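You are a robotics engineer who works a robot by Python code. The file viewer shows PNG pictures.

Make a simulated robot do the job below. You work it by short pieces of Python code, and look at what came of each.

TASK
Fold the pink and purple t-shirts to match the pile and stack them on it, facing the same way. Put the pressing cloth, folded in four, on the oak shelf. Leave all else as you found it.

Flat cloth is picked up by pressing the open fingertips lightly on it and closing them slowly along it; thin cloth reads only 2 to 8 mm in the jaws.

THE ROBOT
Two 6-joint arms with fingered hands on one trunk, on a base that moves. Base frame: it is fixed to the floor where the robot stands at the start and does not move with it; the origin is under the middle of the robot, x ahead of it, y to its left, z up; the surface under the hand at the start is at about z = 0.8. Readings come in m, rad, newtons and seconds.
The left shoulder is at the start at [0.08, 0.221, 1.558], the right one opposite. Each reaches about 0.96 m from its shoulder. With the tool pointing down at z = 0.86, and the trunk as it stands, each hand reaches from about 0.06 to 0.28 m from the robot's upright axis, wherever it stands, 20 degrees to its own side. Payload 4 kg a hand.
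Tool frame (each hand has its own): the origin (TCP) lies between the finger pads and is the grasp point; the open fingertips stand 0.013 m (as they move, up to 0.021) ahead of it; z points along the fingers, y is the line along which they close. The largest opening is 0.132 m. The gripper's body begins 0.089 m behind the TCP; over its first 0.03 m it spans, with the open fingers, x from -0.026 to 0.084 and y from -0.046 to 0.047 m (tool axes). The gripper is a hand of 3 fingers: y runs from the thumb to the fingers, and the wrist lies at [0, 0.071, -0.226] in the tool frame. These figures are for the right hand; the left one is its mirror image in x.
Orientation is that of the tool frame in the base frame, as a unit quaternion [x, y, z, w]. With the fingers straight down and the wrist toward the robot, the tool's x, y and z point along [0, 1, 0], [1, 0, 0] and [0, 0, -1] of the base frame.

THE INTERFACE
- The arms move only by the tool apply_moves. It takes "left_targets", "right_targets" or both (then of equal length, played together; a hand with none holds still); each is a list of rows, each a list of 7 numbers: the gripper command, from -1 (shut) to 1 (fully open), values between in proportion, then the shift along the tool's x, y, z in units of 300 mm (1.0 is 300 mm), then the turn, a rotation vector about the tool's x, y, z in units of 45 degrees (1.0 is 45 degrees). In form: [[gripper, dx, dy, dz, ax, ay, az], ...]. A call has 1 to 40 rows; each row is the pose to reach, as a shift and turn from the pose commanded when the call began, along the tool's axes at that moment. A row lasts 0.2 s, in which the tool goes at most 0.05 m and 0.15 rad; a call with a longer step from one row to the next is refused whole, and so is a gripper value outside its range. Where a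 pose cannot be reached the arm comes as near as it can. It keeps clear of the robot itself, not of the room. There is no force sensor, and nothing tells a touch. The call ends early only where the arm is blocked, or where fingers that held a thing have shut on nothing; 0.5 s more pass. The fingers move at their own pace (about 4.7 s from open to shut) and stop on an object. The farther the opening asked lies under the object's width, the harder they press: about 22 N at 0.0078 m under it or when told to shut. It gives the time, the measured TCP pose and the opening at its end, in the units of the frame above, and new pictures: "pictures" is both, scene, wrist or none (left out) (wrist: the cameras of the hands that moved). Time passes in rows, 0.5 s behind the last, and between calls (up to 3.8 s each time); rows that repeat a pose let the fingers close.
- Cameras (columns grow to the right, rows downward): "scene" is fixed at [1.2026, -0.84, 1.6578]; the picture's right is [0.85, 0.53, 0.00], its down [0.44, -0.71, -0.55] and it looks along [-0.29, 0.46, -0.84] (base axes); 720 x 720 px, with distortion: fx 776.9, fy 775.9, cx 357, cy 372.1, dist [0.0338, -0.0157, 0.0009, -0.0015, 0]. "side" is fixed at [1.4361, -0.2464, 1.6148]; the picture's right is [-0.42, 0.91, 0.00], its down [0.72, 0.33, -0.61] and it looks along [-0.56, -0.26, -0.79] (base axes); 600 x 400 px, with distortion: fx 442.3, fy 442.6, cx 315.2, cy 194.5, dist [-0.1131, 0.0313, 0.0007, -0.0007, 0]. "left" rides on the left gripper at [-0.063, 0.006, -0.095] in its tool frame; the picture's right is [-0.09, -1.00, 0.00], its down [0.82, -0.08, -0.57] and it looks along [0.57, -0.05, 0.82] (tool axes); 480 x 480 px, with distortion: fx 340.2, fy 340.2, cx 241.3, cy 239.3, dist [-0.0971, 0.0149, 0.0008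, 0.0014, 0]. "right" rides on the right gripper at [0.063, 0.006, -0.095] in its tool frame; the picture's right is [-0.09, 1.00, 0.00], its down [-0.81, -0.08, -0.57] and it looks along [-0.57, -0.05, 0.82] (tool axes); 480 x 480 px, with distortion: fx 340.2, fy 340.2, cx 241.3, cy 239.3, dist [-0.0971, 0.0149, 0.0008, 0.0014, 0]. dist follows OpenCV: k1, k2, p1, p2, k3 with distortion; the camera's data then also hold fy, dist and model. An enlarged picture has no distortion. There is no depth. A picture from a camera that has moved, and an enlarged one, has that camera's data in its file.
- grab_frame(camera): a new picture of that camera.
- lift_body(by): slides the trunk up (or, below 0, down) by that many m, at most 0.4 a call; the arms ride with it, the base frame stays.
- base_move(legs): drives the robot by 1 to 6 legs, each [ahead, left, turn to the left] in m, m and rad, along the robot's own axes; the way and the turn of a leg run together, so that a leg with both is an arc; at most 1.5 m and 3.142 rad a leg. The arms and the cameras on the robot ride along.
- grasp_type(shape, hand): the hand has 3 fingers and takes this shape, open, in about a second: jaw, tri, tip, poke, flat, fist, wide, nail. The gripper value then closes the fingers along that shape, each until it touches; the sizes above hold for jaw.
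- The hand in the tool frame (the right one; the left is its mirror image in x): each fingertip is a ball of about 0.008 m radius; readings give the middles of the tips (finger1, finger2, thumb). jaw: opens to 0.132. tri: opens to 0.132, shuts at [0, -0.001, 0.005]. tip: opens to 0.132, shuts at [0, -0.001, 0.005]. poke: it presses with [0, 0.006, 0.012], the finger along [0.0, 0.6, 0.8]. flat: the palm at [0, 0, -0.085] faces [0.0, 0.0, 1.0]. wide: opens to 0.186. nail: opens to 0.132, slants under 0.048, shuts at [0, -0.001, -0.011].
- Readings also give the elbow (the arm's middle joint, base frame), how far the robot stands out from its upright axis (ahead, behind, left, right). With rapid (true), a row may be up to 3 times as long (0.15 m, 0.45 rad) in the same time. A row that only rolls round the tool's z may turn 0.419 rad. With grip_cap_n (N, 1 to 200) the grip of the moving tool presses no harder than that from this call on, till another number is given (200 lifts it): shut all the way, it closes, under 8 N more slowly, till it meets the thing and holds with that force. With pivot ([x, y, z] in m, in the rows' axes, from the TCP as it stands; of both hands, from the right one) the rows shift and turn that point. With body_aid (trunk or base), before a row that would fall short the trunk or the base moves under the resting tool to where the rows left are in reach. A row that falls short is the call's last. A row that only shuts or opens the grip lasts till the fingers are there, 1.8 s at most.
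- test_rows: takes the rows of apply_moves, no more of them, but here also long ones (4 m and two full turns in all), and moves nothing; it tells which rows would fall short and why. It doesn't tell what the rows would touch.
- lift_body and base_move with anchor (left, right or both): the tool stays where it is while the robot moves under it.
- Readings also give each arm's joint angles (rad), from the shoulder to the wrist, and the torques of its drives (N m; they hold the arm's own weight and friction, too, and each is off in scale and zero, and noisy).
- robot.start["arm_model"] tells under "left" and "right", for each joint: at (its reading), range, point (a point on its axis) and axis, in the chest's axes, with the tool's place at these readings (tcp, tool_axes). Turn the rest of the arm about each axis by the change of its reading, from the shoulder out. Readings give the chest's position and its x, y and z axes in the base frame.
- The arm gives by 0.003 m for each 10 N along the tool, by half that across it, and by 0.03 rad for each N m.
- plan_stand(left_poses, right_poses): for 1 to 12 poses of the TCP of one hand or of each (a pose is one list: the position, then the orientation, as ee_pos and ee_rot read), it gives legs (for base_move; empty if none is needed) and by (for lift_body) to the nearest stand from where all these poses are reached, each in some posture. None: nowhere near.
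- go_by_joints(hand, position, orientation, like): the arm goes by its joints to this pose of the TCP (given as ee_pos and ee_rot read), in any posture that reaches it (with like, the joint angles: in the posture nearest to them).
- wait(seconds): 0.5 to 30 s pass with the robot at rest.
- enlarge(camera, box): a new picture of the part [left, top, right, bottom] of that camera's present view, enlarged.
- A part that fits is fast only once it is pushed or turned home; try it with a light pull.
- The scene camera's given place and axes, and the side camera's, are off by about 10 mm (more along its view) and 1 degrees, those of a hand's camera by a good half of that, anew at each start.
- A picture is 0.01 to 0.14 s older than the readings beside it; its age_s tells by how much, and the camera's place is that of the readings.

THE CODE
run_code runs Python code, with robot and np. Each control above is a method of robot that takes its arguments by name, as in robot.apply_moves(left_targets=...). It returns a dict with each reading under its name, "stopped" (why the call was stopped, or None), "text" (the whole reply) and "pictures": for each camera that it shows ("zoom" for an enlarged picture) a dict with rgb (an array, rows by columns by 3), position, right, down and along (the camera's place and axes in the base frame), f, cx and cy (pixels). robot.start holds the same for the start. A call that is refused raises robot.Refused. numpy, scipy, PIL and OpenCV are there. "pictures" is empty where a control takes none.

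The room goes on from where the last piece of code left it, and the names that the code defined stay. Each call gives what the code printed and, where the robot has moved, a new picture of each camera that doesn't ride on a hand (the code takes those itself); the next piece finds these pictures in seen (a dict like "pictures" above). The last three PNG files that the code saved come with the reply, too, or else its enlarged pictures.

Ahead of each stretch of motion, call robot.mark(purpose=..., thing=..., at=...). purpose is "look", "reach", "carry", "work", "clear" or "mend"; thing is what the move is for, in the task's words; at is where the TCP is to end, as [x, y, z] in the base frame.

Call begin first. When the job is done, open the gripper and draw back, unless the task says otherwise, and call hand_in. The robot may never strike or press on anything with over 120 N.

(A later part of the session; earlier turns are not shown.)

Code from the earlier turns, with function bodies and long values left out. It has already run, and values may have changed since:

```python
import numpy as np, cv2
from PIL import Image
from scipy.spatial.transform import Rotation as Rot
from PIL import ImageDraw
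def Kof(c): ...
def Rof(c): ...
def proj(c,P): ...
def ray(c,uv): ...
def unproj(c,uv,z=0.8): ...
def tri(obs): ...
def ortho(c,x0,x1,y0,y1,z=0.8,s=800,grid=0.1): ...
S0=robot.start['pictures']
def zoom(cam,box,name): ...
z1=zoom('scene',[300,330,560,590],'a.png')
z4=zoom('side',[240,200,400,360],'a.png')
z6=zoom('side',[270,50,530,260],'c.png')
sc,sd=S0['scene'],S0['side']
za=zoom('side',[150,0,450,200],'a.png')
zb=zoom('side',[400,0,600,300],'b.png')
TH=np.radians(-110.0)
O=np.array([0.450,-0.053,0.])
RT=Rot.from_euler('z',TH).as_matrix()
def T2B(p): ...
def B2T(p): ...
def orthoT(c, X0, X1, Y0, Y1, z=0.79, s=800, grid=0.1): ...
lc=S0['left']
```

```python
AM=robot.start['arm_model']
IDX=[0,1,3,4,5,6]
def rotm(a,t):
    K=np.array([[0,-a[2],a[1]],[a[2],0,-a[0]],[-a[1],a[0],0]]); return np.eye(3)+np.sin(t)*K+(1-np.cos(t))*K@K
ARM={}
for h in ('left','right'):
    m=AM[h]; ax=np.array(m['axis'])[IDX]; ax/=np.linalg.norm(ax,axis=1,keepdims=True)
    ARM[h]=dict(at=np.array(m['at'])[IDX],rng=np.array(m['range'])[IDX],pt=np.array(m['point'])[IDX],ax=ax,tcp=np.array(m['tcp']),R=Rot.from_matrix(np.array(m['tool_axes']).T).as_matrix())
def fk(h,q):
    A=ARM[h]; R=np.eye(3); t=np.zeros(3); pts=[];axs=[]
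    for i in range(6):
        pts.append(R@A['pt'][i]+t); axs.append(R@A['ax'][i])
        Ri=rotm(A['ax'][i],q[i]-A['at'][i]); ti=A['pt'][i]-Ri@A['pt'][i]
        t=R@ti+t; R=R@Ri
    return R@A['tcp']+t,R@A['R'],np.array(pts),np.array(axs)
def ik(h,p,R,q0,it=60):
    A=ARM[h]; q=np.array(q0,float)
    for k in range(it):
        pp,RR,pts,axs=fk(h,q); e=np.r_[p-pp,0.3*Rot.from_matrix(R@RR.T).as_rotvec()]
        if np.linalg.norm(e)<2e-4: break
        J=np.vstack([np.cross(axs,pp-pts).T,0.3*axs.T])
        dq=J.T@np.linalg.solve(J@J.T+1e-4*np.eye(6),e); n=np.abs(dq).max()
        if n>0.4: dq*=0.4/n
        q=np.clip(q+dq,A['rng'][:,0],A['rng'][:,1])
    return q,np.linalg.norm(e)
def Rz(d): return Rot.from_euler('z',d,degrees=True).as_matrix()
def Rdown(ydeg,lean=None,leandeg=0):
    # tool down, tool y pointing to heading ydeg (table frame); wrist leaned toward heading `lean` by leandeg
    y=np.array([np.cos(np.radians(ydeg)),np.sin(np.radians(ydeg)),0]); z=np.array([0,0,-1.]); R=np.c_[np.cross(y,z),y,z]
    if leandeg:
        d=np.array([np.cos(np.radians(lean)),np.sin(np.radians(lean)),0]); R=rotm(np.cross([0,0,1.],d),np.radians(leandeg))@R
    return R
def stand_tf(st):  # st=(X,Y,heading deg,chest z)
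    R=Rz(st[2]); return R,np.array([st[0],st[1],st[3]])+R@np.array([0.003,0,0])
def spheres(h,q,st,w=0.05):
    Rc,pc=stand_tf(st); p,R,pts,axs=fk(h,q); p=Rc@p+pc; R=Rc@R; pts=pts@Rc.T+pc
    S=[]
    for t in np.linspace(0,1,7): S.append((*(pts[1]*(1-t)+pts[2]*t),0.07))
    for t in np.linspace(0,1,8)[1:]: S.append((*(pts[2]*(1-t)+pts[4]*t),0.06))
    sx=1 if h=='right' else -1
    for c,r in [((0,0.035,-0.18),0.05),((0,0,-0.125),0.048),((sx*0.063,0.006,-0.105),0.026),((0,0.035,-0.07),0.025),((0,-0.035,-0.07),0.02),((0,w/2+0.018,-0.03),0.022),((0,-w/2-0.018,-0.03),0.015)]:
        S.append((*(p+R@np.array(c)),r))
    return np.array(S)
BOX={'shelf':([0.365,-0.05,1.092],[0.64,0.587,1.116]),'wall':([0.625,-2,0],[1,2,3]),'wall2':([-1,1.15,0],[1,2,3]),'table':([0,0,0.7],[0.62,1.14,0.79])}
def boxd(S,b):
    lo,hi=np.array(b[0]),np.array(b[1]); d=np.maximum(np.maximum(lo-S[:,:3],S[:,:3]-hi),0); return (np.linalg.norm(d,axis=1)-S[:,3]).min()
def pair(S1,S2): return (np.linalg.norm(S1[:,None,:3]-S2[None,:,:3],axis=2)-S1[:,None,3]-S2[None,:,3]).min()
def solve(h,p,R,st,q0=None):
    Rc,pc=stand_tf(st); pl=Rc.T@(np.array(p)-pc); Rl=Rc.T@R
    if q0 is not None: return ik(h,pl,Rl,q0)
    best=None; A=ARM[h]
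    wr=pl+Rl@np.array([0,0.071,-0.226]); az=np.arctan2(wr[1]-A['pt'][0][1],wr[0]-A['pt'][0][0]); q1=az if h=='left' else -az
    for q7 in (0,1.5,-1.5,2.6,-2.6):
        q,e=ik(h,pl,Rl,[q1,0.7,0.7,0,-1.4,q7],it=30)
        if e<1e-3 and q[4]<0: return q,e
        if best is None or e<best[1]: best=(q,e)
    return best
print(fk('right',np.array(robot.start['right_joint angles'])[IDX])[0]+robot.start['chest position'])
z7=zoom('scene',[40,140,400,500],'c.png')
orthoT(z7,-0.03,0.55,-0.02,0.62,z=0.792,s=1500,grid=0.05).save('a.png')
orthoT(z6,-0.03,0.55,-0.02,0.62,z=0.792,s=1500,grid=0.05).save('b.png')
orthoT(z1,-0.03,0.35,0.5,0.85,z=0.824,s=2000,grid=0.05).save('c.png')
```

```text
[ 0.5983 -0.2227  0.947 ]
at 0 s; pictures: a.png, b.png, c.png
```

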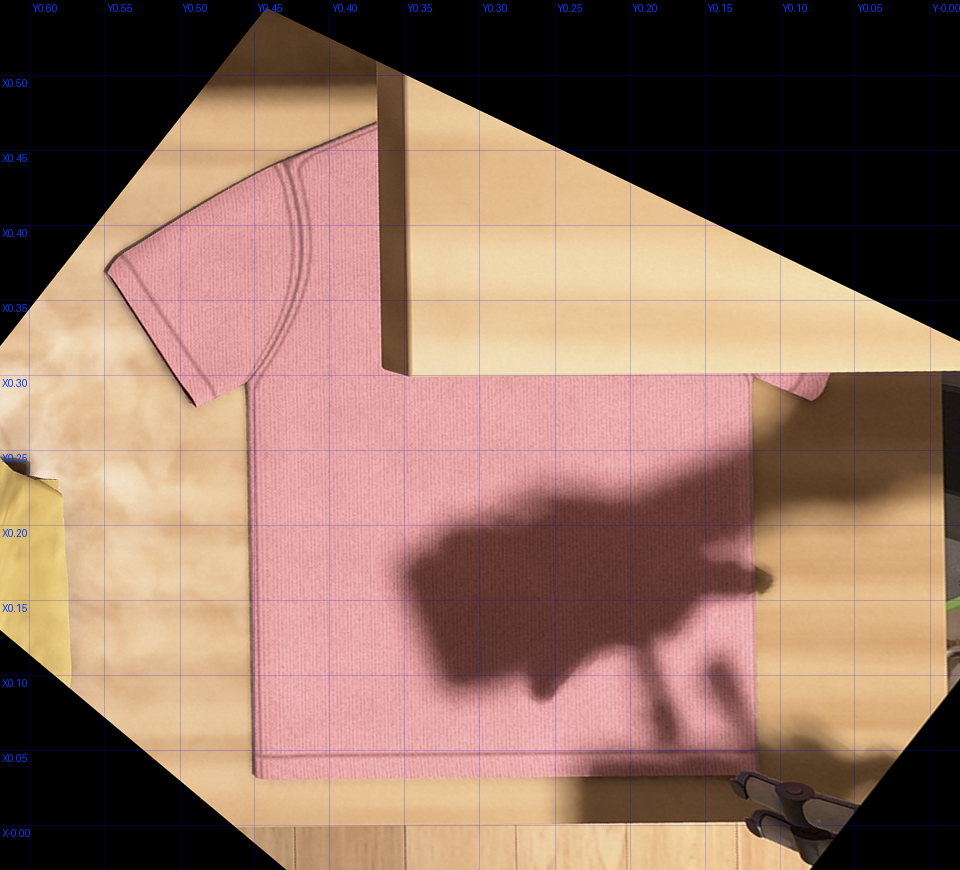

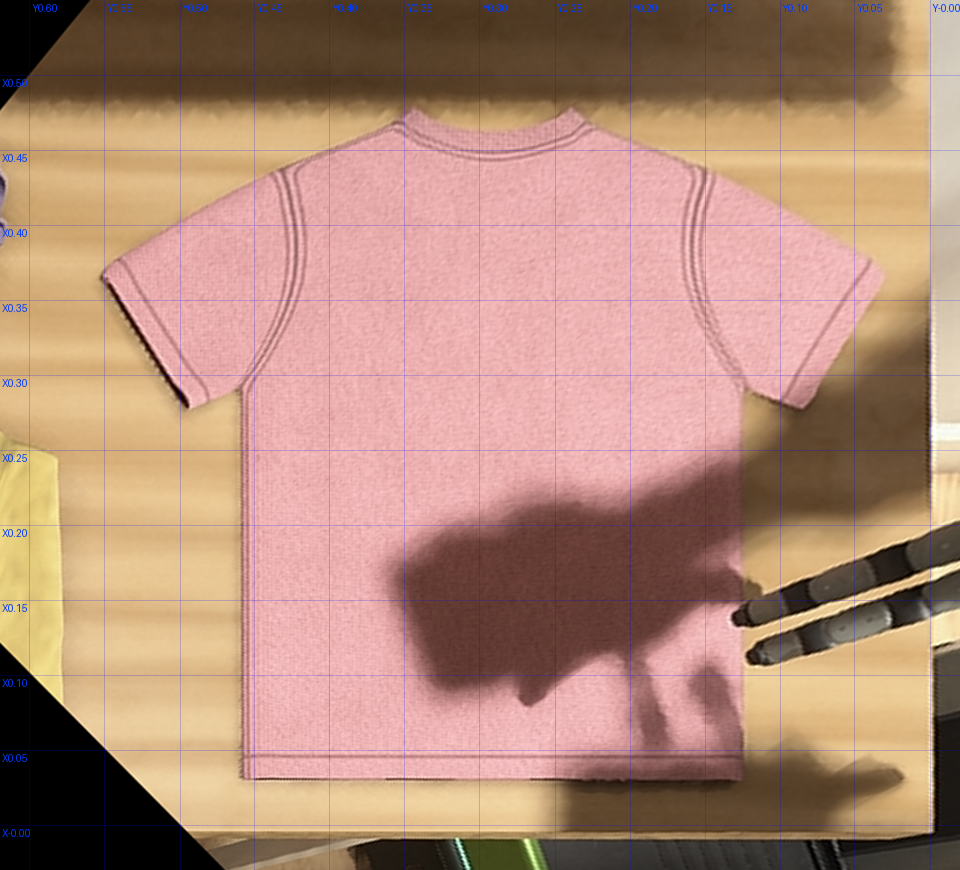

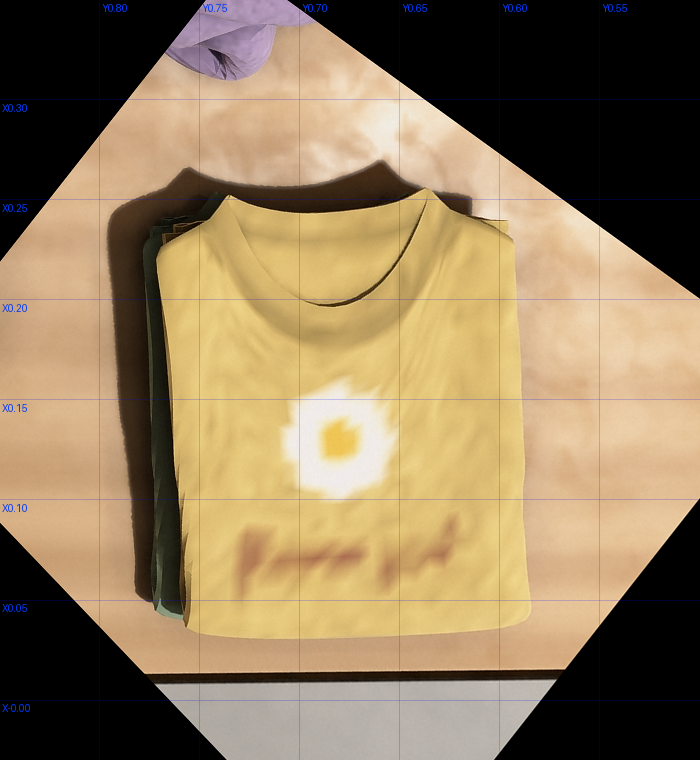

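```python
ZT=0.79
def evalset(st,items,verbose=False):
    out=[]
    for name,L,Rr in items:
        S={};ok=True;qs={}
        for h,ps in (('left',L),('right',Rr)):
            if ps is None: continue
            q,e=solve(h,ps[0],ps[1],st); S[h]=spheres(h,q,st); qs[h]=q
            if e>1e-3: ok=False
        sh=min(boxd(s,BOX['shelf']) for s in S.values()); pr=pair(S['left'],S['right']) if len(S)==2 else 1
        mg=min(np.min(np.minimum(q-ARM[h]['rng'][:,0],ARM[h]['rng'][:,1]-q)) for h,q in qs.items())
        out.append((name,ok,round(sh,3),round(pr,3),round(mg,2)))
        if verbose: print(out[-1],{h:q.round(2) for h,q in qs.items()})
    return out
z0=ZT+0.02
items=[('F1a',((0.055,0.42,z0),Rdown(90)),((0.35,0.505,z0),Rdown(-90,180,5))),
('F1m',((0.055,0.375,z0+.05),Rdown(90)),((0.35,0.375,z0+.09),Rdown(-90,180,28))),
('F1b',((0.055,0.33,z0+.01),Rdown(90,-90,25)),((0.35,0.246,z0+.01),Rdown(-90,-125,35))),
('F2a',((0.055,0.156,z0),Rdown(90)),((0.35,0.07,z0),Rdown(-90,180,5))),
('F2b',((0.055,0.246,z0+.01),Rdown(90,90,25)),((0.35,0.33,z0+.01),Rdown(-90,125,35))),
('Ha',((0.06,0.355,z0),Rdown(180)),((0.06,0.22,z0),Rdown(180))),
('Hb',((0.30,0.355,z0+.01),Rdown(180)),((0.30,0.22,z0+.01),Rdown(180))),
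('Pa',((0.23,0.745,z0+.24),Rdown(180)),((0.23,0.61,z0+.24),Rdown(180))),
('Pb',((0.05,0.745,z0+.05),Rdown(180)),((0.05,0.61,z0+.05),Rdown(180))),
('purp',((0.42,0.72,z0+.02),Rdown(180)),None),
('cloth',((0.06,0.95,z0),Rdown(180)),None),
]
for st in [(-0.32,0.2,0,1.4),(-0.32,0.17,20,1.4),(-0.31,0.14,30,1.4),(-0.31,0.14,45,1.4),(-0.31,0.14,45,1.3),(-0.31,0.14,30,1.3)]:
    print(st); evalset(st,items,True)
```

```text
,  1.11,  0.03,  0.35, -0.52,  2.52])}
('cloth', False, np.float64(0.446), 1, np.float64(0.07)) {'left': array([ 0.7 ,  0.99,  0.11,  0.8 , -0.88,  1.64])}
(-0.31, 0.14, 30, 1.4)
('F1a', False, np.float64(0.008), np.float64(0.121), np.float64(0.16)) {'left': array([-0.24,  0.11,  1.57,  0.7 , -1.84,  1.43]), 'right': array([-0.24,  0.84,  0.43,  0.57, -0.79,  2.02])}
('F1m', True, np.float64(0.044), np.float64(0.095), np.float64(0.12)) {'left': array([-0.34,  0.1 ,  1.74,  0.73, -1.89,  1.61]), 'right': array([-0.17,  0.31,  1.5 ,  0.31, -1.04,  2.04])}
('F1b', True, np.float64(0.086), np.float64(0.141), np.float64(0.31)) {'left': array([-0.7 ,  0.09,  1.66,  0.26, -1.7 ,  1.79]), 'right': array([ 0.31,  0.12,  1.37,  1.24, -1.15,  1.29])}
('F2a', True, np.float64(0.007), np.float64(0.088), np.float64(0.45)) {'left': array([-0.87,  0.14,  1.55,  0.66, -1.44,  1.91]), 'right': array([ 0.5 ,  0.22,  1.44,  0.7 , -1.56,  1.59])}
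('F2b', True, np.float64(0.05), np.float64(0.055), np.float64(0.36)) {'left': array([-0.44,  0.08,  1.5 ,  1.13, -1.65,  1.54]), 'right': array([-0.24,  0.51,  1.01, -0.07, -1.15,  2.23])}
('Ha', False, np.float64(0.295), np.float64(0.015), np.float64(0.0)) {'left': array([-0.57, -0.1 ,  1.82, -0.04, -1.02, -3.  ]), 'right': array([-0.56, -0.32,  2.01, -0.62, -1.36, -2.02])}
('Hb', False, np.float64(0.083), np.float64(0.015), np.float64(0.0)) {'left': array([-0.55,  0.61,  0.86, -0.03, -0.78, -3.  ]), 'right': array([-0.05,  0.13,  1.59, -0.39, -1.13, -2.51])}
('Pa', True, np.float64(0.081), np.float64(-0.007), np.float64(0.45)) {'left': array([ 0.11,  0.84,  1.13,  0.39, -1.39,  2.56]), 'right': array([-0.61,  1.05,  0.72, -0.62, -1.45, -2.03])}
('Pb', True, np.float64(0.285), np.float64(-0.03), np.float64(0.59)) {'left': array([ 0.32,  0.33,  1.43,  0.52, -1.29,  2.27]), 'right': array([-0.87,  0.81,  0.63, -0.7 , -1.35, -1.62])}
('purp', False, np.float64(0.081), 1, np.float64(0.0)) {'left': array([-0.06,  1.13,  0.03,  0.32, -0.54,  2.54])}
('cloth', False, np.float64(0.44), 1, np.float64(0.0)) {'left': array([ 0.51,  1.05,  0.03,  0.74, -0.83,  1.69])}
(-0.31, 0.14, 45, 1.4)
('F1a', True, np.float64(0.007), np.float64(0.111), np.float64(0.2)) {'left': array([-0.5 ,  0.29,  1.34,  0.69, -1.8 ,  1.39]), 'right': array([ 0.04,  0.62,  0.81,  0.56, -0.95,  2.07])}
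('F1m', True, np.float64(0.044), np.float64(0.088), np.float64(0.14)) {'left': array([-0.59,  0.26,  1.53,  0.72, -1.86,  1.56]), 'right': array([ 0.13,  0.15,  1.71,  0.33, -1.1 ,  2.01])}
('F1b', True, np.float64(0.086), np.float64(0.119), np.float64(0.33)) {'left': array([-0.9 ,  0.24,  1.47,  0.26, -1.67,  1.72]), 'right': array([ 0.69,  0.01,  1.51,  1.24, -1.26,  1.27])}
('F2a', True, np.float64(0.007), np.float64(0.054), np.float64(0.36)) {'left': array([-1.05,  0.28,  1.36,  0.68, -1.46,  1.82]), 'right': array([ 0.88,  0.13,  1.55,  0.7 , -1.65,  1.51])}
('F2b', True, np.float64(0.05), np.float64(0.038), np.float64(0.35)) {'left': array([-0.67,  0.25,  1.28,  1.13, -1.66,  1.49]), 'right': array([ 0.05,  0.32,  1.3 , -0.06, -1.25,  2.19])}
('Ha', False, np.float64(0.294), np.float64(0.015), np.float64(0.0)) {'left': array([-0.78,  0.05,  1.65,  0.01, -1.01,  3.  ]), 'right': array([-0.33, -0.49,  2.12, -0.63, -1.34, -1.97])}
('Hb', False, np.float64(0.083), np.float64(0.016), np.float64(0.0)) {'left': array([-0.78,  0.82,  0.51,  0.01, -0.63,  3.  ]), 'right': array([ 0.28, -0.02,  1.76, -0.35, -1.13, -2.59])}
('Pa', True, np.float64(0.081), np.float64(-0.007), np.float64(0.37)) {'left': array([-0.18,  1.09,  0.64,  0.41, -1.15,  2.48]), 'right': array([-0.36,  0.81,  1.18, -0.62, -1.64, -2.16])}
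('Pb', True, np.float64(0.285), np.float64(-0.025), np.float64(0.48)) {'left': array([ 0.  ,  0.49,  1.18,  0.51, -1.19,  2.28]), 'right': array([-0.65,  0.56,  1.07, -0.69, -1.53, -1.71])}
('purp', False, np.float64(0.103), 1, np.float64(0.0)) {'left': array([-0.34,  1.16,  0.03,  0.27, -0.56,  2.58])}
('cloth', False, np.float64(0.437), 1, np.float64(0.0)) {'left': array([ 0.19,  1.08,  0.04,  0.67, -0.79,  1.81])}
(-0.31, 0.14, 45, 1.3)
('F1a', False, np.float64(0.007), np.float64(0.087), np.float64(0.0)) {'left': array([-0.5 ,  0.31,  1.6 ,  0.75, -2.01,  1.58]), 'right': array([ 0.04,  0.59,  1.16,  0.47, -1.23,  2.24])}
('F1m', False, np.float64(0.044), np.float64(0.068), np.float64(0.0)) {'left': array([-0.59,  0.33,  1.73,  0.8 , -2.01,  1.77]), 'right': array([ 0.13,  0.24,  1.9 ,  0.3 , -1.37,  2.11])}
('F1b', True, np.float64(0.086), np.float64(0.113), np.float64(0.07)) {'left': array([-0.9 ,  0.28,  1.7 ,  0.28, -1.94,  1.79]), 'right': array([ 0.69,  0.01,  1.8 ,  1.17, -1.37,  1.55])}
('F2a', True, np.float64(0.007), np.float64(0.018), np.float64(0.14)) {'left': array([-1.05,  0.3 ,  1.61,  0.68, -1.68,  1.99]), 'right': array([ 0.88,  0.17,  1.79,  0.74, -1.87,  1.71])}
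('F2b', True, np.float64(0.05), np.float64(-0.002), np.float64(0.23)) {'left': array([-0.67,  0.25,  1.57,  1.17, -1.78,  1.76]), 'right': array([ 0.05,  0.34,  1.56, -0.05, -1.53,  2.18])}
('Ha', False, np.float64(0.294), np.float64(0.015), np.float64(0.0)) {'left': array([-0.78,  0.1 ,  1.89,  0.01, -1.29,  3.  ]), 'right': array([-0.33, -0.46,  2.4 , -0.61, -1.58, -2.15])}
('Hb', False, np.float64(0.083), np.float64(0.015), np.float64(0.0)) {'left': array([-0.78,  0.81,  0.79,  0.01, -0.91,  3.  ]), 'right': array([ 0.28,  0.03,  1.99, -0.32, -1.41, -2.69])}
('Pa', True, np.float64(0.081), np.float64(-0.005), np.float64(0.21)) {'left': array([-0.18,  1.17,  0.76,  0.38, -1.34,  2.57]), 'right': array([-0.36,  0.94,  1.25, -0.64, -1.8 , -2.27])}
('Pb', True, np.float64(0.285), np.float64(-0.021), np.float64(0.27)) {'left': array([ 0.  ,  0.53,  1.41,  0.48, -1.43,  2.41]), 'right': array([-0.65,  0.59,  1.31, -0.7 , -1.74, -1.89])}
('purp', False, np.float64(0.098), 1, np.float64(0.0)) {'left': array([-0.34,  1.26,  0.03,  0.28, -0.66,  2.59])}
('cloth', False, np.float64(0.441), 1, np.float64(0.48)) {'left': array([ 0.19,  0.97,  0.51,  0.58, -1.1 ,  2.02])}
(-0.31, 0.14, 30, 1.3)
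('F1a', False, np.float64(0.007), np.float64(0.105), np.float64(0.0)) {'left': array([-0.24,  0.16,  1.82,  0.77, -2.01,  1.63]), 'right': array([-0.24,  0.82,  0.74,  0.5 , -1.05,  2.17])}
('F1m', False, np.float64(0.044), np.float64(0.074), np.float64(0.0)) {'left': array([-0.34,  0.18,  1.94,  0.82, -2.01,  1.83]), 'right': array([-0.17,  0.38,  1.7 ,  0.28, -1.29,  2.12])}
('F1b', True, np.float64(0.086), np.float64(0.135), np.float64(0.03)) {'left': array([-0.7 ,  0.14,  1.89,  0.28, -1.97,  1.87]), 'right': array([ 0.31,  0.12,  1.67,  1.13, -1.26,  1.58])}
('F2a', True, np.float64(0.007), np.float64(0.056), np.float64(0.24)) {'left': array([-0.86,  0.18,  1.79,  0.66, -1.67,  2.08]), 'right': array([ 0.5 ,  0.25,  1.69,  0.71, -1.77,  1.77])}
('F2b', True, np.float64(0.05), np.float64(0.015), np.float64(0.24)) {'left': array([-0.44,  0.09,  1.78,  1.17, -1.77,  1.81]), 'right': array([-0.24,  0.51,  1.31, -0.06, -1.44,  2.21])}
('Ha', False, np.float64(0.295), np.float64(0.015), np.float64(0.0)) {'left': array([-0.57, -0.05,  2.06, -0.03, -1.32, -3.  ]), 'right': array([-0.56, -0.28,  2.27, -0.6 , -1.61, -2.2 ])}
('Hb', False, np.float64(0.083), np.float64(0.015), np.float64(0.0)) {'left': array([-0.55,  0.59,  1.19, -0.02, -1.09, -3.  ]), 'right': array([-0.05,  0.17,  1.82, -0.36, -1.4 , -2.62])}
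('Pa', True, np.float64(0.081), np.float64(-0.003), np.float64(0.37)) {'left': array([ 0.11,  0.96,  1.2 ,  0.39, -1.56,  2.63]), 'right': array([-0.61,  1.14,  0.83, -0.62, -1.61, -2.15])}
('Pb', True, np.float64(0.285), np.float64(-0.024), np.float64(0.4)) {'left': array([ 0.32,  0.39,  1.64,  0.5 , -1.53,  2.41]), 'right': array([-0.87,  0.77,  0.99, -0.68, -1.6 , -1.83])}
('purp', False, np.float64(0.078), 1, np.float64(0.0)) {'left': array([-0.06,  1.25,  0.03,  0.34, -0.65,  2.54])}
('cloth', False, np.float64(0.449), 1, np.float64(0.18)) {'left': array([ 0.51,  1.09,  0.21,  0.7 , -1.02,  1.82])}
at 0 s; pictures: none, as the robot has not moved
```

```python
from scipy.interpolate import PchipInterpolator
from scipy.spatial.transform import RotationSpline, Slerp
last=dict(robot.start); CMD={}; HS=('left','right')
def meas(h,r=None):
    r=r or last; return B2T(r[h+'_ee_pos']), RT.T@Rot.from_quat(r[h+'_ee_rot']).as_matrix()
def sync(hs=HS):
    for h in hs:
        p,R=meas(h); CMD[h]=(p,R,CMD[h][2] if h in CMD else 0.132)
sync()
def curst(r=None):
    r=r or last; x,y,a=r['robot x, y, heading']; p=B2T([x,y,0]); return (p[0],p[1],np.degrees(a-TH),r['chest position'][2])
def curq(h): return np.array(last[h+'_joint angles'])[IDX]
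def upd(r):
    global last
    if 'left_ee_pos' in r: last=r
    if r.get('stopped'): print('STOPPED',r['stopped'])
    return r
def status():
    for h in HS:
        p,R=meas(h); print(h,'pos',p,'err',((p-CMD[h][0])*1000).round(1),'rot err',np.degrees(Rot.from_matrix(R@CMD[h][1].T).magnitude()).round(1),'w',last[h+'_grip_width'],'q',curq(h).round(2))
    print('stand',np.array(curst()).round(3),'t',last['clock'])
def path(keysets,v=0.035,wv=0.11,start=None,ease=True,nmin=1):
    """keysets: {hand:[(p,R,w),...]} equal length; smooth rows through the keys, both hands in step"""
    K={h:[(start or CMD)[h]]+[(np.array(k[0],float),k[1],k[2]) for k in ks] for h,ks in keysets.items()}
    n=len(next(iter(K.values()))); T=[0]
    for i in range(1,n):
        d=max(max(np.linalg.norm(k[i][0]-k[i-1][0])/v,Rot.from_matrix(k[i][1]@k[i-1][1].T).magnitude()/wv) for k in K.values()); T.append(T[-1]+max(d,0.3))
    T=np.array(T); N=max(nmin,int(np.ceil(T[-1]+(2 if ease else 0))))
    while True:
        u=np.arange(1,N+1)/N
        if ease and N>3:
            a=min(0.45,2.0/N); s=np.where(u<a,u*u/(2*a),np.where(u>1-a,1-a-(1-u)**2/(2*a),u-a/2))/(1-a)
        else: s=u
        t=np.clip(s*T[-1],0,T[-1]); out={}; ok=True
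        for h,k in K.items():
            P=PchipInterpolator(T,np.array([a_[0] for a_ in k]))(t); Rm=Slerp(T,Rot.from_matrix(np.array([a_[1] for a_ in k])))(t).as_matrix(); W=np.interp(t,T,[a_[2] for a_ in k])
            out[h]=list(zip(P,Rm,W)); pr=k[0]
            for c in out[h]:
                if np.linalg.norm(c[0]-pr[0])>0.049 or Rot.from_matrix(c[1]@pr[1].T).magnitude()>0.146: ok=False
                pr=c
        if ok: return out
        N+=1
def endof(tr,start=None):
    e=dict(start or CMD); e.update({h:t[-1] for h,t in tr.items()}); return e
def cat(*trs):
    return {h:sum([list(t[h]) for t in trs],[]) for h in trs[0]}
def check(tr,st=None,q0=None,quiet=False,start=None):
    st=st or curst(); q={h:(q0[h] if q0 else curq(h)) for h in HS}; n=len(next(iter(tr.values())))
    res=dict(err=0,shelf=9,pair=9,wall=9,table=9,lim=9,dq=0); at={}
    def rec(k,val,i,h,mx=False):
        if (val>res[k]) if mx else (val<res[k]): res[k]=val; at[k]=(i,h)
    for i in range(n):
        S={}
        for h in HS:
            w=0.05
            if h in tr:
                p,R,w=tr[h][i]; qn,e=solve(h,p,R,st,q[h]); rec('dq',np.abs(qn-q[h]).max(),i,h,True); q[h]=qn; rec('err',e,i,h,True)
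                m=np.minimum(qn-ARM[h]['rng'][:,0],ARM[h]['rng'][:,1]-qn); rec('lim',m.min(),i,h[0]+str(m.argmin()))
            S[h]=spheres(h,q[h],st,w); rec('shelf',boxd(S[h],BOX['shelf']),i,h); rec('wall',min(boxd(S[h],BOX['wall']),boxd(S[h],BOX['wall2'])),i,h); rec('table',boxd(S[h][:-2],BOX['table']),i,h)
        rec('pair',pair(S['left'],S['right']),i,'')
    if not quiet: print('n',n,' '.join('%s %.3f%s'%(k,v,str(at.get(k,'')).replace("'",'').replace(' ','')) for k,v in res.items()))
    return q,res
def torows(h,tr,ref=None):
    p0,R0,_=ref or CMD[h]
    return [[float(np.clip(-1+2*w/0.132,-1,1)),*map(float,R0.T@(p-p0)/0.3),*map(float,Rot.from_matrix(R0.T@R).as_rotvec()/(np.pi/4))] for p,R,w in tr]
def test(tr):
    r=robot.test_rows(**{h+'_targets':torows(h,t[:40]) for h,t in tr.items()}); print(r['text'][:700]); return r
def run(tr,pictures=None,**kw):
    n=len(next(iter(tr.values())))
    k=int(np.ceil(n/40)); m=int(np.ceil(n/k))
    for i in range(0,n,m):
        a={h+'_targets':torows(h,t[i:i+m]) for h,t in tr.items()}
        if pictures and i+m>=n: a['pictures']=pictures
        r=upd(robot.apply_moves(**a,**kw))
        for h,t in tr.items(): CMD[h]=t[min(i+m,n)-1]
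        if r.get('stopped'): print(r['text'][:600]); raise RuntimeError('stopped')
    return r
def mark(purpose,thing,at): robot.mark(purpose=purpose,thing=thing,at=[float(x) for x in T2B(at)])
print('estop',tri([(lc,(394,158)),(zb,(464,269))]))
for z in (0.26,0.29):
    print(z,unproj(zb,[(386,268),(420,284),(455,292),(480,288),(497,268),(503,220),(485,197)],z)[:,:2].round(3).tolist())
print(unproj(zb,[(365,300),(400,318),(440,329),(470,320)],0.03)[:,:2].round(3).tolist())
print(curst())
```

```text
estop (array([0.1377, 0.142 , 0.2506]), [np.float64(0.0017106527273424866), np.float64(0.001710652727342427)])
0.26 [[0.244, -0.081], [0.262, 0.024], [0.248, 0.124], [0.202, 0.19], [0.101, 0.23], [-0.117, 0.229], [-0.203, 0.164]]
0.29 [[0.271, -0.085], [0.288, 0.018], [0.274, 0.116], [0.229, 0.18], [0.13, 0.219], [-0.083, 0.219], [-0.167, 0.155]]
[[0.211, -0.091], [0.234, 0.033], [0.222, 0.162], [0.143, 0.248]]
(np.float64(0.104164432623956), np.float64(-0.43851963579311853), np.float64(109.88540844097383), 1.5583)
at 0 s; pictures: none, as the robot has not moved
```

```python
def spheres(h,q,st,w=0.05):
    Rc,pc=stand_tf(st); p,R,pts,axs=fk(h,q); p=Rc@p+pc; R=Rc@R; pts=pts@Rc.T+pc
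    S=[]
    for t in np.linspace(0,1,7): S.append((*(pts[1]*(1-t)+pts[2]*t),0.065))
    for t in np.linspace(0,1,9)[1:]: S.append((*(pts[2]*(1-t)+pts[4]*t),0.06-0.008*t))
    sx=1 if h=='right' else -1
    for c,r in [((0,0.035,-0.18),0.045),((0,0,-0.125),0.045),((sx*0.063,0.006,-0.105),0.026),((0,0.035,-0.07),0.025),((0,-0.035,-0.07),0.02),((0,w/2+0.018,-0.03),0.022),((0,-w/2-0.018,-0.03),0.015)]:
        S.append((*(p+R@np.array(c)),r))
    return np.array(S)
def RL(y,lx=0,ly=0):
    "tool down, y heading; wrist leaned by lx deg toward +X and ly deg toward +Y"
    d=np.hypot(lx,ly); return Rdown(y,np.degrees(np.arctan2(ly,lx)),d)
def simseq(st,segs):
    cur={h:segs[0][1][h][0] for h in HS}; cur={h:(np.array(c[0]),c[1],c[2]) for h,c in cur.items()}
    q={h:solve(h,cur[h][0],cur[h][1],st)[0] for h in HS}
    for nm,ks in segs:
        tr=path(ks,start=cur); print(nm,end=' '); q,_=check(tr,st,q); cur=endof(tr,cur)
z0=ZT+0.02
segs=[('F2',{'left':[((0.053,0.15,z0),RL(70),.03),((0.06,0.2,z0+.035),RL(90,0,10),0),((0.06,0.24,z0+.015),RL(105,0,25),0)],
 'right':[((0.359,0.074,z0),RL(-110,-5),.03),((0.365,0.2,z0+.075),RL(-100,-25,10),0),((0.365,0.317,z0+.015),RL(-95,-20,25),0)]}),
('regr',{'left':[((0.06,0.24,z0+.04),RL(100,0,10),.03),((0.06,0.225,z0),RL(90),.03)],'right':[((0.39,0.28,z0+.04),RL(-95,-25,10),.03),((0.425,0.225,z0),RL(-90,-18),.03)]}),
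('roll',{'left':[((0.06,0.38,z0+.075),RL(95,-10,10),0),((0.06,0.53,z0+.015),RL(100,0,25),0)],'right':[((0.425,0.38,z0+.075),RL(-90,-38,0),0),((0.425,0.53,z0+.015),RL(-90,-25,20),0)]}),
('mid',{'left':[((0.12,0.55,z0+.07),RL(130),.04),((0.255,0.53,z0+.005),RL(160),.04)],'right':[((0.33,0.42,z0+.05),RL(-60,-20),.04),((0.255,0.395,z0+.005),RL(-20,-5),.04)]}),
('lift',{'left':[((0.21,0.55,z0+.1),RL(160,-10),0),((0.22,0.745,z0+.25),RL(160,-10),0),((0.05,0.745,z0+.06),RL(160,-15),0)],'right':[((0.21,0.415,z0+.1),RL(-30,-15),0),((0.22,0.61,z0+.25),RL(-30,-15),0),((0.05,0.61,z0+.06),RL(-30,-15),0)]})]
for st in [(-0.27,0.18,30,1.40),(-0.27,0.18,22,1.38),(-0.27,0.18,30,1.46)]:
    print(st); simseq(st,segs)
```

```text
(-0.27, 0.18, 30, 1.4)
F2 n 11 err 0.000(10,left) shelf 0.026(0,right) pair 0.048(8,) wall 0.192(0,right) table 0.059(10,left) lim 0.424(0,l4) dq 0.143(8,right)
regr n 7 err 0.000(6,left) shelf 0.007(4,right) pair 0.041(1,) wall 0.147(6,right) table 0.062(6,right) lim 0.502(4,l4) dq 0.160(4,right)
roll n 12 err 0.035(11,right) shelf -0.002(2,right) pair 0.079(0,) wall 0.149(0,right) table 0.058(11,left) lim 0.000(9,l4) dq 0.566(10,right)
mid n 15 err 1.248(1,right) shelf -0.052(3,right) pair 0.054(14,) wall 0.175(3,right) table 0.064(0,left) lim 0.000(0,l4) dq 2.789(2,right)
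lift n 22 err 0.587(21,right) shelf -0.009(0,right) pair -0.019(7,) wall 0.234(0,right) table 0.077(0,left) lim 0.000(0,r3) dq 0.203(1,right)
(-0.27, 0.18, 22, 1.38)
F2 n 11 err 0.000(1,left) shelf 0.026(0,right) pair 0.046(8,) wall 0.192(0,right) table 0.059(10,left) lim 0.394(0,l4) dq 0.152(8,right)
regr n 7 err 0.000(6,left) shelf 0.007(4,right) pair 0.040(1,) wall 0.147(6,right) table 0.062(6,right) lim 0.475(4,l4) dq 0.157(4,right)
roll n 12 err 0.051(11,right) shelf -0.002(2,right) pair 0.082(0,) wall 0.149(0,right) table 0.058(11,left) lim 0.000(8,l4) dq 0.560(9,right)
mid n 15 err 0.042(0,right) shelf 0.013(2,right) pair 0.011(14,) wall 0.187(1,right) table 0.063(0,left) lim 0.000(0,l4) dq 0.270(3,right)
lift n 22 err 0.000(21,right) shelf 0.029(0,right) pair 0.011(0,) wall 0.279(0,right) table 0.077(0,left) lim 0.049(6,r4) dq 0.152(2,right)
(-0.27, 0.18, 30, 1.46)
F2 n 11 err 0.000(1,left) shelf 0.026(0,right) pair 0.070(7,) wall 0.192(0,right) table 0.059(10,left) lim 0.562(0,l4) dq 0.159(9,right)
regr n 7 err 0.000(6,left) shelf 0.007(4,right) pair 0.062(2,) wall 0.147(6,right) table 0.062(6,right) lim 0.631(4,l4) dq 0.174(4,right)
roll n 12 err 0.063(11,right) shelf -0.002(2,right) pair 0.105(0,) wall 0.149(0,right) table 0.059(11,left) lim 0.000(9,r2) dq 0.698(9,right)
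mid n 15 err 1.291(2,right) shelf -0.052(8,right) pair 0.102(14,) wall 0.164(5,right) table 0.064(0,left) lim 0.000(0,r2) dq 2.682(3,right)
lift n 22 err 0.596(21,right) shelf -0.025(0,right) pair 0.017(6,) wall 0.214(0,right) table 0.077(0,left) lim 0.000(0,r3) dq 0.299(1,right)
at 0 s; pictures: none, as the robot has not moved
```

```python
segs[1]=('regr',{'left':[((0.06,0.24,z0+.04),RL(100,0,10),.03),((0.06,0.225,z0),RL(90),.03)],'right':[((0.38,0.28,z0+.035),RL(-100,-25,10),.03),((0.415,0.225,z0),RL(-100,-14),.03)]})
segs[2]=('roll',{'left':[((0.06,0.27,z0+.045),RL(100,-5,0),0),((0.06,0.38,z0+.065),RL(105,-10,5),0),((0.06,0.53,z0+.015),RL(110,-10,15),0)],'right':[((0.415,0.27,z0+.045),RL(-100,-30,0),0),((0.415,0.38,z0+.065),RL(-100,-35,5),0),((0.415,0.53,z0+.015),RL(-100,-25,15),0)]})
segs[3]=('mid',{'left':[((0.12,0.55,z0+.07),RL(130),.04),((0.255,0.53,z0+.005),RL(160),.04)],'right':[((0.33,0.42,z0+.05),RL(-70,-20),.04),((0.255,0.395,z0+.005),RL(-30,-5),.04)]})
for st in [(-0.27,0.18,38,1.38),(-0.27,0.19,42,1.41),(-0.27,0.19,48,1.42)]:
    print(st); simseq(st,segs)
```

```text
(-0.27, 0.18, 38, 1.38)
F2 n 11 err 0.000(0,right) shelf 0.026(0,right) pair 0.031(0,) wall 0.192(0,right) table 0.059(10,left) lim 0.366(0,l4) dq 0.130(8,right)
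regr n 8 err 0.000(0,left) shelf 0.014(6,right) pair 0.024(2,) wall 0.150(7,right) table 0.061(7,right) lim 0.444(5,l4) dq 0.139(5,right)
roll n 13 err 0.000(12,left) shelf 0.014(1,right) pair 0.052(1,) wall 0.153(0,right) table 0.066(12,left) lim 0.183(12,l4) dq 0.203(11,right)
mid n 14 err 0.000(13,left) shelf 0.028(10,right) pair 0.019(13,) wall 0.178(0,right) table 0.070(13,left) lim 0.135(13,r4) dq 0.223(1,right)
lift n 22 err 0.013(7,right) shelf 0.033(0,right) pair 0.016(7,) wall 0.284(0,right) table 0.077(0,left) lim 0.000(5,r4) dq 0.163(2,left)
(-0.27, 0.19, 42, 1.41)
F2 n 11 err 0.000(10,left) shelf 0.026(0,right) pair 0.032(0,) wall 0.192(0,right) table 0.059(10,left) lim 0.443(0,l4) dq 0.131(4,right)
regr n 8 err 0.000(0,left) shelf 0.014(6,right) pair 0.027(2,) wall 0.150(7,right) table 0.061(7,right) lim 0.517(5,l4) dq 0.137(5,right)
roll n 13 err 0.000(12,left) shelf 0.014(1,right) pair 0.050(1,) wall 0.153(0,right) table 0.066(12,left) lim 0.258(12,l4) dq 0.192(11,right)
mid n 14 err 0.000(0,left) shelf 0.028(10,right) pair 0.019(13,) wall 0.178(0,right) table 0.070(13,left) lim 0.171(13,r4) dq 0.211(1,right)
lift n 22 err 0.002(7,right) shelf 0.033(0,right) pair 0.018(7,) wall 0.284(0,right) table 0.077(0,left) lim 0.000(7,r4) dq 0.185(2,left)
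(-0.27, 0.19, 48, 1.42)
F2 n 11 err 0.000(10,left) shelf 0.026(0,right) pair 0.018(0,) wall 0.192(0,right) table 0.059(10,left) lim 0.457(0,l4) dq 0.133(4,right)
regr n 8 err 0.000(0,left) shelf 0.014(6,right) pair 0.024(2,) wall 0.150(7,right) table 0.061(7,right) lim 0.527(5,l4) dq 0.137(4,right)
roll n 13 err 0.000(0,right) shelf 0.014(1,right) pair 0.043(1,) wall 0.153(0,right) table 0.066(12,left) lim 0.293(12,l4) dq 0.176(10,right)
mid n 14 err 0.000(0,left) shelf 0.028(10,right) pair 0.019(13,) wall 0.178(0,right) table 0.070(13,left) lim 0.166(13,r4) dq 0.188(1,right)
lift n 22 err 0.006(8,right) shelf 0.033(0,right) pair 0.017(8,) wall 0.284(0,right) table 0.077(0,left) lim 0.000(7,r4) dq 0.235(1,left)
at 0 s; pictures: none, as the robot has not moved
```

```python
def legto(X,Y,hd,st=None,arc=True):
    st=st or curst(); th=np.radians(hd-st[2]); d=Rz(-st[2])[:2,:2]@np.array([X-st[0],Y-st[1]])
    if arc and abs(th)>1e-4:
        V=np.array([[np.sin(th),-(1-np.cos(th))],[1-np.cos(th),np.sin(th)]])/th; d=np.linalg.solve(V,d)
    return [float(d[0]),float(d[1]),float(th)]
def grab(c,name=None):
    p=robot.grab_frame(camera=c)['pictures'][c]
    if name: Image.fromarray(p['rgb']).save(name)
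    return p
mark('reach','pink t-shirt',(0.36,0.075,0.81))
leg=legto(-0.33,-0.17,75); print(leg)
upd(robot.base_move(legs=[leg])); sync(); status()
r1=grab('right','r.png'); l1=grab('left','l.png')
```

```text
[0.29125799445413525, 0.4289202314438291, -0.6088652381980153]
left pos [-0.1181  0.3547  0.9849] err [0. 0. 0.] rot err 0.0 w 0.1319 q [-0.5   0.84  0.47  0.34 -1.93  0.52]
right pos [0.0272 0.3565 0.9429] err [0. 0. 0.] rot err 0.0 w 0.1319 q [ 0.    0.67  0.66  0.   -2.03 -0.  ]
stand [-0.337 -0.171 75.451  1.558] t 2.9
at 3 s; pictures: scene, side, r.png, l.png
```

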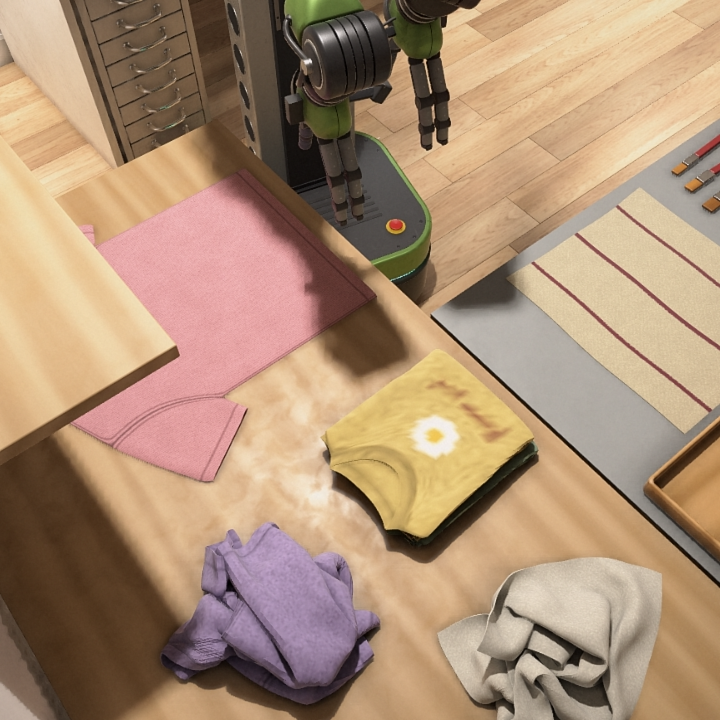

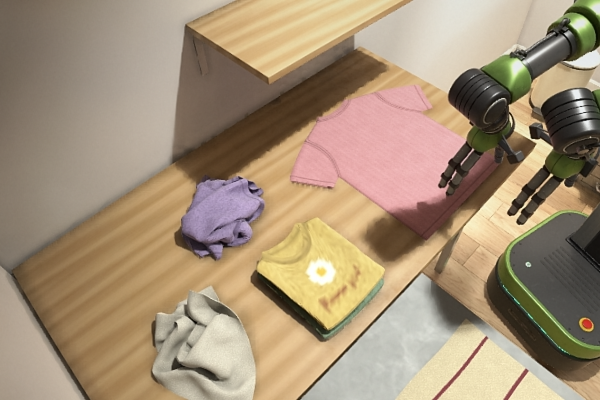

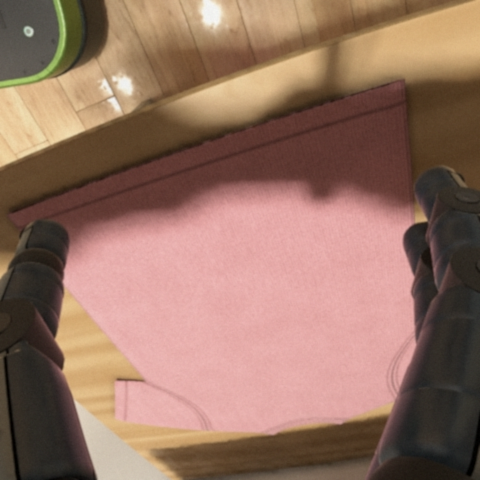

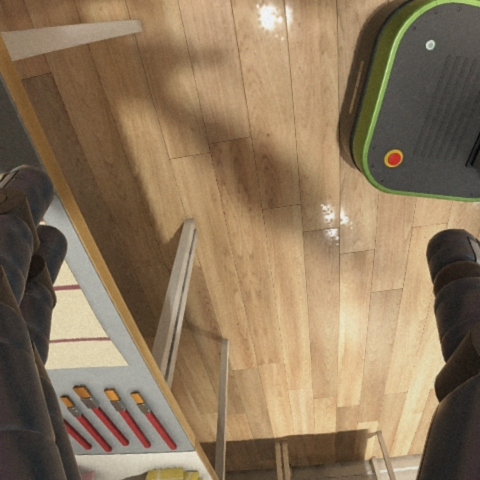

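```python
print(B2T(unproj(l1,[(143,26),(190,220),(225,340)],0)))
STF=(-0.27,0.18,38,1.40)
def xfer(pose,sa,sb):
    Ra,pa=stand_tf(sa); Rb,pb=stand_tf(sb); M=Rb@Ra.T
    return (M@(np.array(pose[0])-pa)+pb,M@pose[1],pose[2])
preL=((0.04,0.15,0.89),RL(70),0.05); preR=((0.30,0.07,0.89),RL(-110,-15),0.05)
st=curst(); kL=xfer(preL,STF,st); kR=xfer(preR,STF,st); print(kL[0],kR[0])
tr=path({'left':[kL],'right':[kR]},v=0.04,wv=0.125); q,_=check(tr); test(tr)
```

```text
[[-0.0459  0.6137  0.    ]
 [-0.6895  0.6345  0.    ]
 [-1.3978  0.6368  0.    ]]
[-0.0731 -0.0066  1.0483] [0.1819 0.088  1.0483]
n 23 err 0.837(1,left) shelf 0.126(22,right) pair -0.057(5,) wall 0.378(22,right) table 0.199(0,right) lim 0.000(1,l4) dq 3.484(1,left)
left hand would fall short: row 3, 4, 5, 6, 7, 8, 9, 10, 11, 12, 13, 14, 15, 16, 17, 18, 19, 20, 21, 22, 23 (row 3: joint 5 at its end (1 is at the shoulder); short by 0.01 m and 0.017 rad; no clear posture reaches the last pose from here; it does with the base 0.1 m ahead and 0.0 to the left; it does with the tool turned by [-0.192, -0.175, 0.0] rad about the base axes; with body_aid the robot looks for a place from which the rows are in reach)
right hand would fall short: row 1, 2, 3, 4, 5, 6, 7, 8, 9, 10, 11, 12, 13, 14, 15, 16, 17, 18, 19, 20, 21, 22, 23 (row 1: joint 5 at its end (1 is at the shoulder); short by 0.004 m and 0.017 rad; another posture of the arm reaches the last pose; wi
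at 3 s; pictures: scene, side
```

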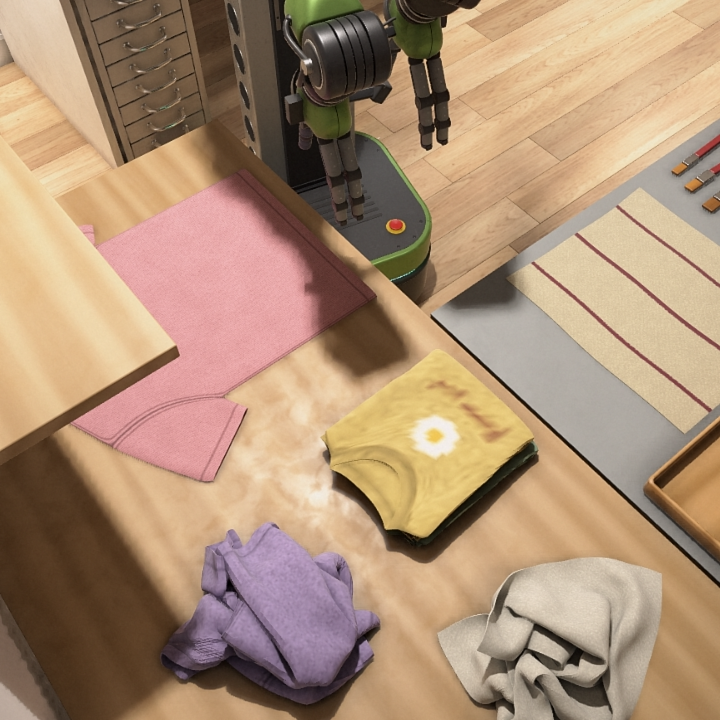

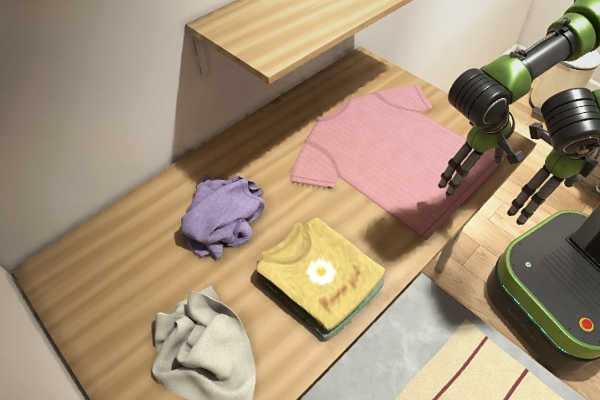

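```python
def ik(h,p,R,q0,it=40):
    A=ARM[h]; lo,hi=A['rng'][:,0],A['rng'][:,1]; q=np.clip(np.array(q0,float),lo,hi); lam=1e-4
    def res(q):
        pp,RR,pts,axs=fk(h,q); return np.r_[p-pp,0.3*Rot.from_matrix(R@RR.T).as_rotvec()],np.vstack([np.cross(axs,pp-pts).T,0.3*axs.T])
    e,J=res(q)
    for k in range(it):
        if np.linalg.norm(e)<1e-4: break
        g=J.T@e; free=~(((q<=lo+1e-9)&(g<0))|((q>=hi-1e-9)&(g>0))); Jf=J*free
        dq=np.linalg.solve(Jf.T@Jf+lam*np.eye(6),Jf.T@e); n=np.abs(dq).max()
        if n>0.5: dq*=0.5/n
        qn=np.clip(q+dq,lo,hi); en,Jn=res(qn)
        if np.linalg.norm(en)<np.linalg.norm(e): q,e,J=qn,en,Jn; lam=max(lam/3,1e-5)
        else:
            lam*=8
            if lam>10: break
    return q,np.linalg.norm(e)
def fkT(h,q,st):
    Rc,pc=stand_tf(st); p,R,_,_=fk(h,q); return Rc@p+pc,Rc@R
def jpath(keysets,st=None,start=None,q0=None,v=0.042,wv=0.125):
    """like path, but between the keys the joints are interpolated"""
    st=st or curst(); start=start or CMD; Q={};W={};off={}
    for h,ks in keysets.items():
        qs=[solve(h,start[h][0],start[h][1],st,(q0[h] if q0 else curq(h)))[0]]
        for k in ks:
            q,e=solve(h,np.array(k[0],float),k[1],st,qs[-1])
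            if e>1e-3: q,e=solve(h,np.array(k[0],float),k[1],st)
            if e>1e-3: print('key unreachable',h,k[0],round(e,4),q.round(2))
            qs.append(q)
        Q[h]=np.array(qs); W[h]=[start[h][2]]+[k[2] for k in ks]
    n=len(W[h]); T=np.r_[0,np.cumsum([max(0.05,max(np.linalg.norm(Q[h][i]-Q[h][i-1]) for h in Q)) for i in range(1,n)])]
    tt=np.linspace(0,T[-1],120); sp={h:PchipInterpolator(T,Q[h]) for h in Q}; F={h:[fkT(h,q,st) for q in sp[h](tt)] for h in Q}
    c=np.r_[0,np.cumsum([max(max(np.linalg.norm(F[h][i][0]-F[h][i-1][0])/v,Rot.from_matrix(F[h][i][1]@F[h][i-1][1].T).magnitude()/wv,np.abs(sp[h](tt[i])-sp[h](tt[i-1])).max()/0.2) for h in Q)+1e-6 for i in range(1,120)])]
    N=int(np.ceil(c[-1]+2)); u=np.arange(1,N+1)/N; a=min(0.45,2.0/N); s=np.where(u<a,u*u/(2*a),np.where(u>1-a,1-a-(1-u)**2/(2*a),u-a/2))/(1-a)
    t=np.interp(s*c[-1],c,tt); out={}
    for h in Q:
        out[h]=[(*fkT(h,sp[h](x),st),float(np.interp(x,T,W[h]))) for x in t]
        k=keysets[h][-1]; out[h][-1]=(np.array(k[0],float),k[1],k[2])
    return out
preL=((0.04,0.15,0.87),RL(80),0.05); preR=((0.30,0.07,0.88),RL(-110,-15),0.05)
kL=xfer(preL,STF,st); kR=xfer(preR,STF,st)
print(solve('left',kL[0],kL[1],st),solve('right',kR[0],kR[1],st))
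tr=jpath({'left':[kL],'right':[kR]}); q,_=check(tr); r=robot.test_rows(**{h+'_targets':torows(h,t[:40]) for h,t in tr.items()}); print(r['text'])
```

```text
(array([-1.0967,  0.1627,  1.6886,  0.6742, -1.6262,  1.9486]), np.float64(5.229152832649053e-07)) (array([ 0.8389, -0.2139,  2.0844,  0.7307, -1.4895,  1.7384]), np.float64(3.247245568494171e-06))
n 24 err 0.000(1,left) shelf 0.112(19,right) pair 0.012(0,) wall 0.350(14,right) table 0.170(8,right) lim 0.055(0,r4) dq 0.226(0,left)
every row is in reach
left fingertips at the last pose, as now bent (base frame): [[0.54, 0.018, 1.025], [0.537, 0.042, 1.025], [0.391, 0.011, 1.026]]
right fingertips at the last pose, as now bent (base frame): [[0.393, -0.264, 1.031], [0.394, -0.24, 1.025], [0.542, -0.257, 1.042]]
at 3 s; pictures: scene, side
```

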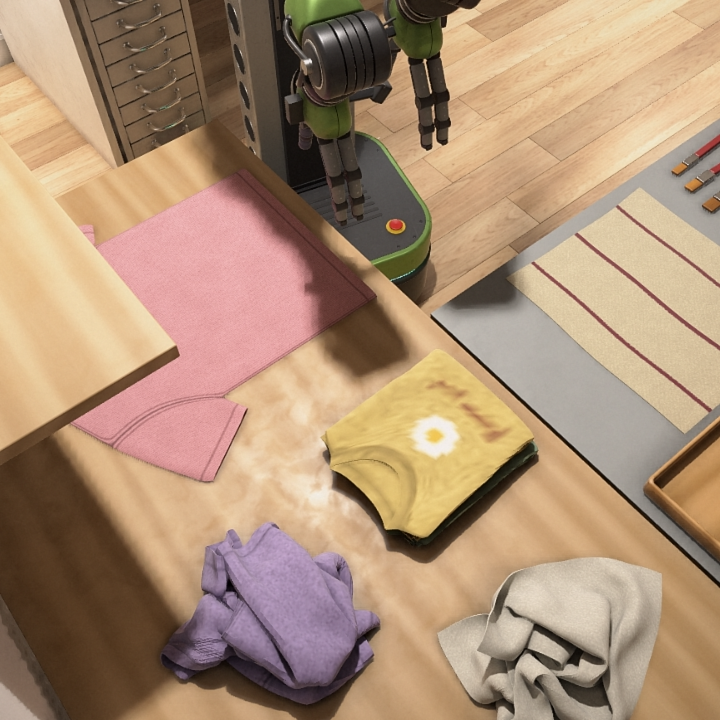

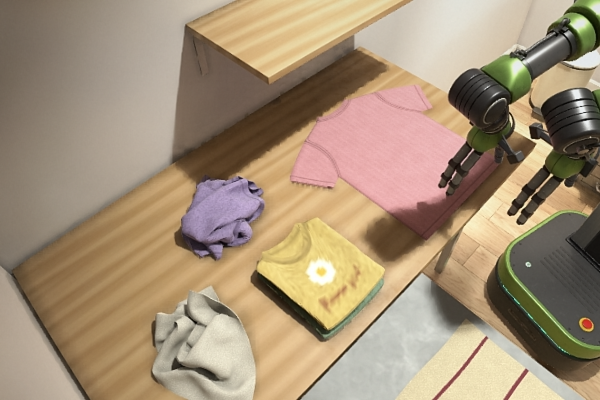

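```python
run(tr); status(); print(last['left_fingertips'],last['right_fingertips'])
upd(robot.lift_body(by=1.40-curst()[3])); sync()
leg=legto(-0.27,0.18,38); print(leg)
upd(robot.base_move(legs=[leg])); sync(); status()
r2=grab('right','r.png'); l2=grab('left','l.png'); st2=dict(last)
```

```text
left pos [-0.0748 -0.0105  1.0296] err [-1.7 -4.   1.3] rot err 0.3 w 0.0496 q [-1.11  0.15  1.72  0.67 -1.63  1.96]
right pos [0.1814 0.0842 1.0393] err [-0.5 -3.8  1. ] rot err 0.2 w 0.0498 q [ 0.85 -0.23  2.11  0.74 -1.5   1.73]
stand [-0.335 -0.17  75.279  1.558] t 9.2
[[-0.0116, 0.0327, 0.006], [0.0127, 0.0327, 0.0062], [-0.0004, -0.0338, 0.0038]] [[0.0126, 0.0333, 0.0045], [-0.012, 0.0327, 0.0048], [-0.0001, -0.0335, 0.0042]]
[0.33444651470903736, 0.14055329569811562, -0.6506370614359175]
left pos [0.0357 0.1393 0.8715] err [0. 0. 0.] rot err 0.0 w 0.0496 q [-1.11  0.15  1.72  0.67 -1.62  1.96]
right pos [0.2952 0.0527 0.8813] err [0. 0. 0.] rot err 0.0 w 0.0498 q [ 0.85 -0.22  2.1   0.74 -1.5   1.73]
stand [-0.267  0.18  36.661  1.4  ] t 15.0
at 15 s; pictures: scene, side, r.png, l.png
```

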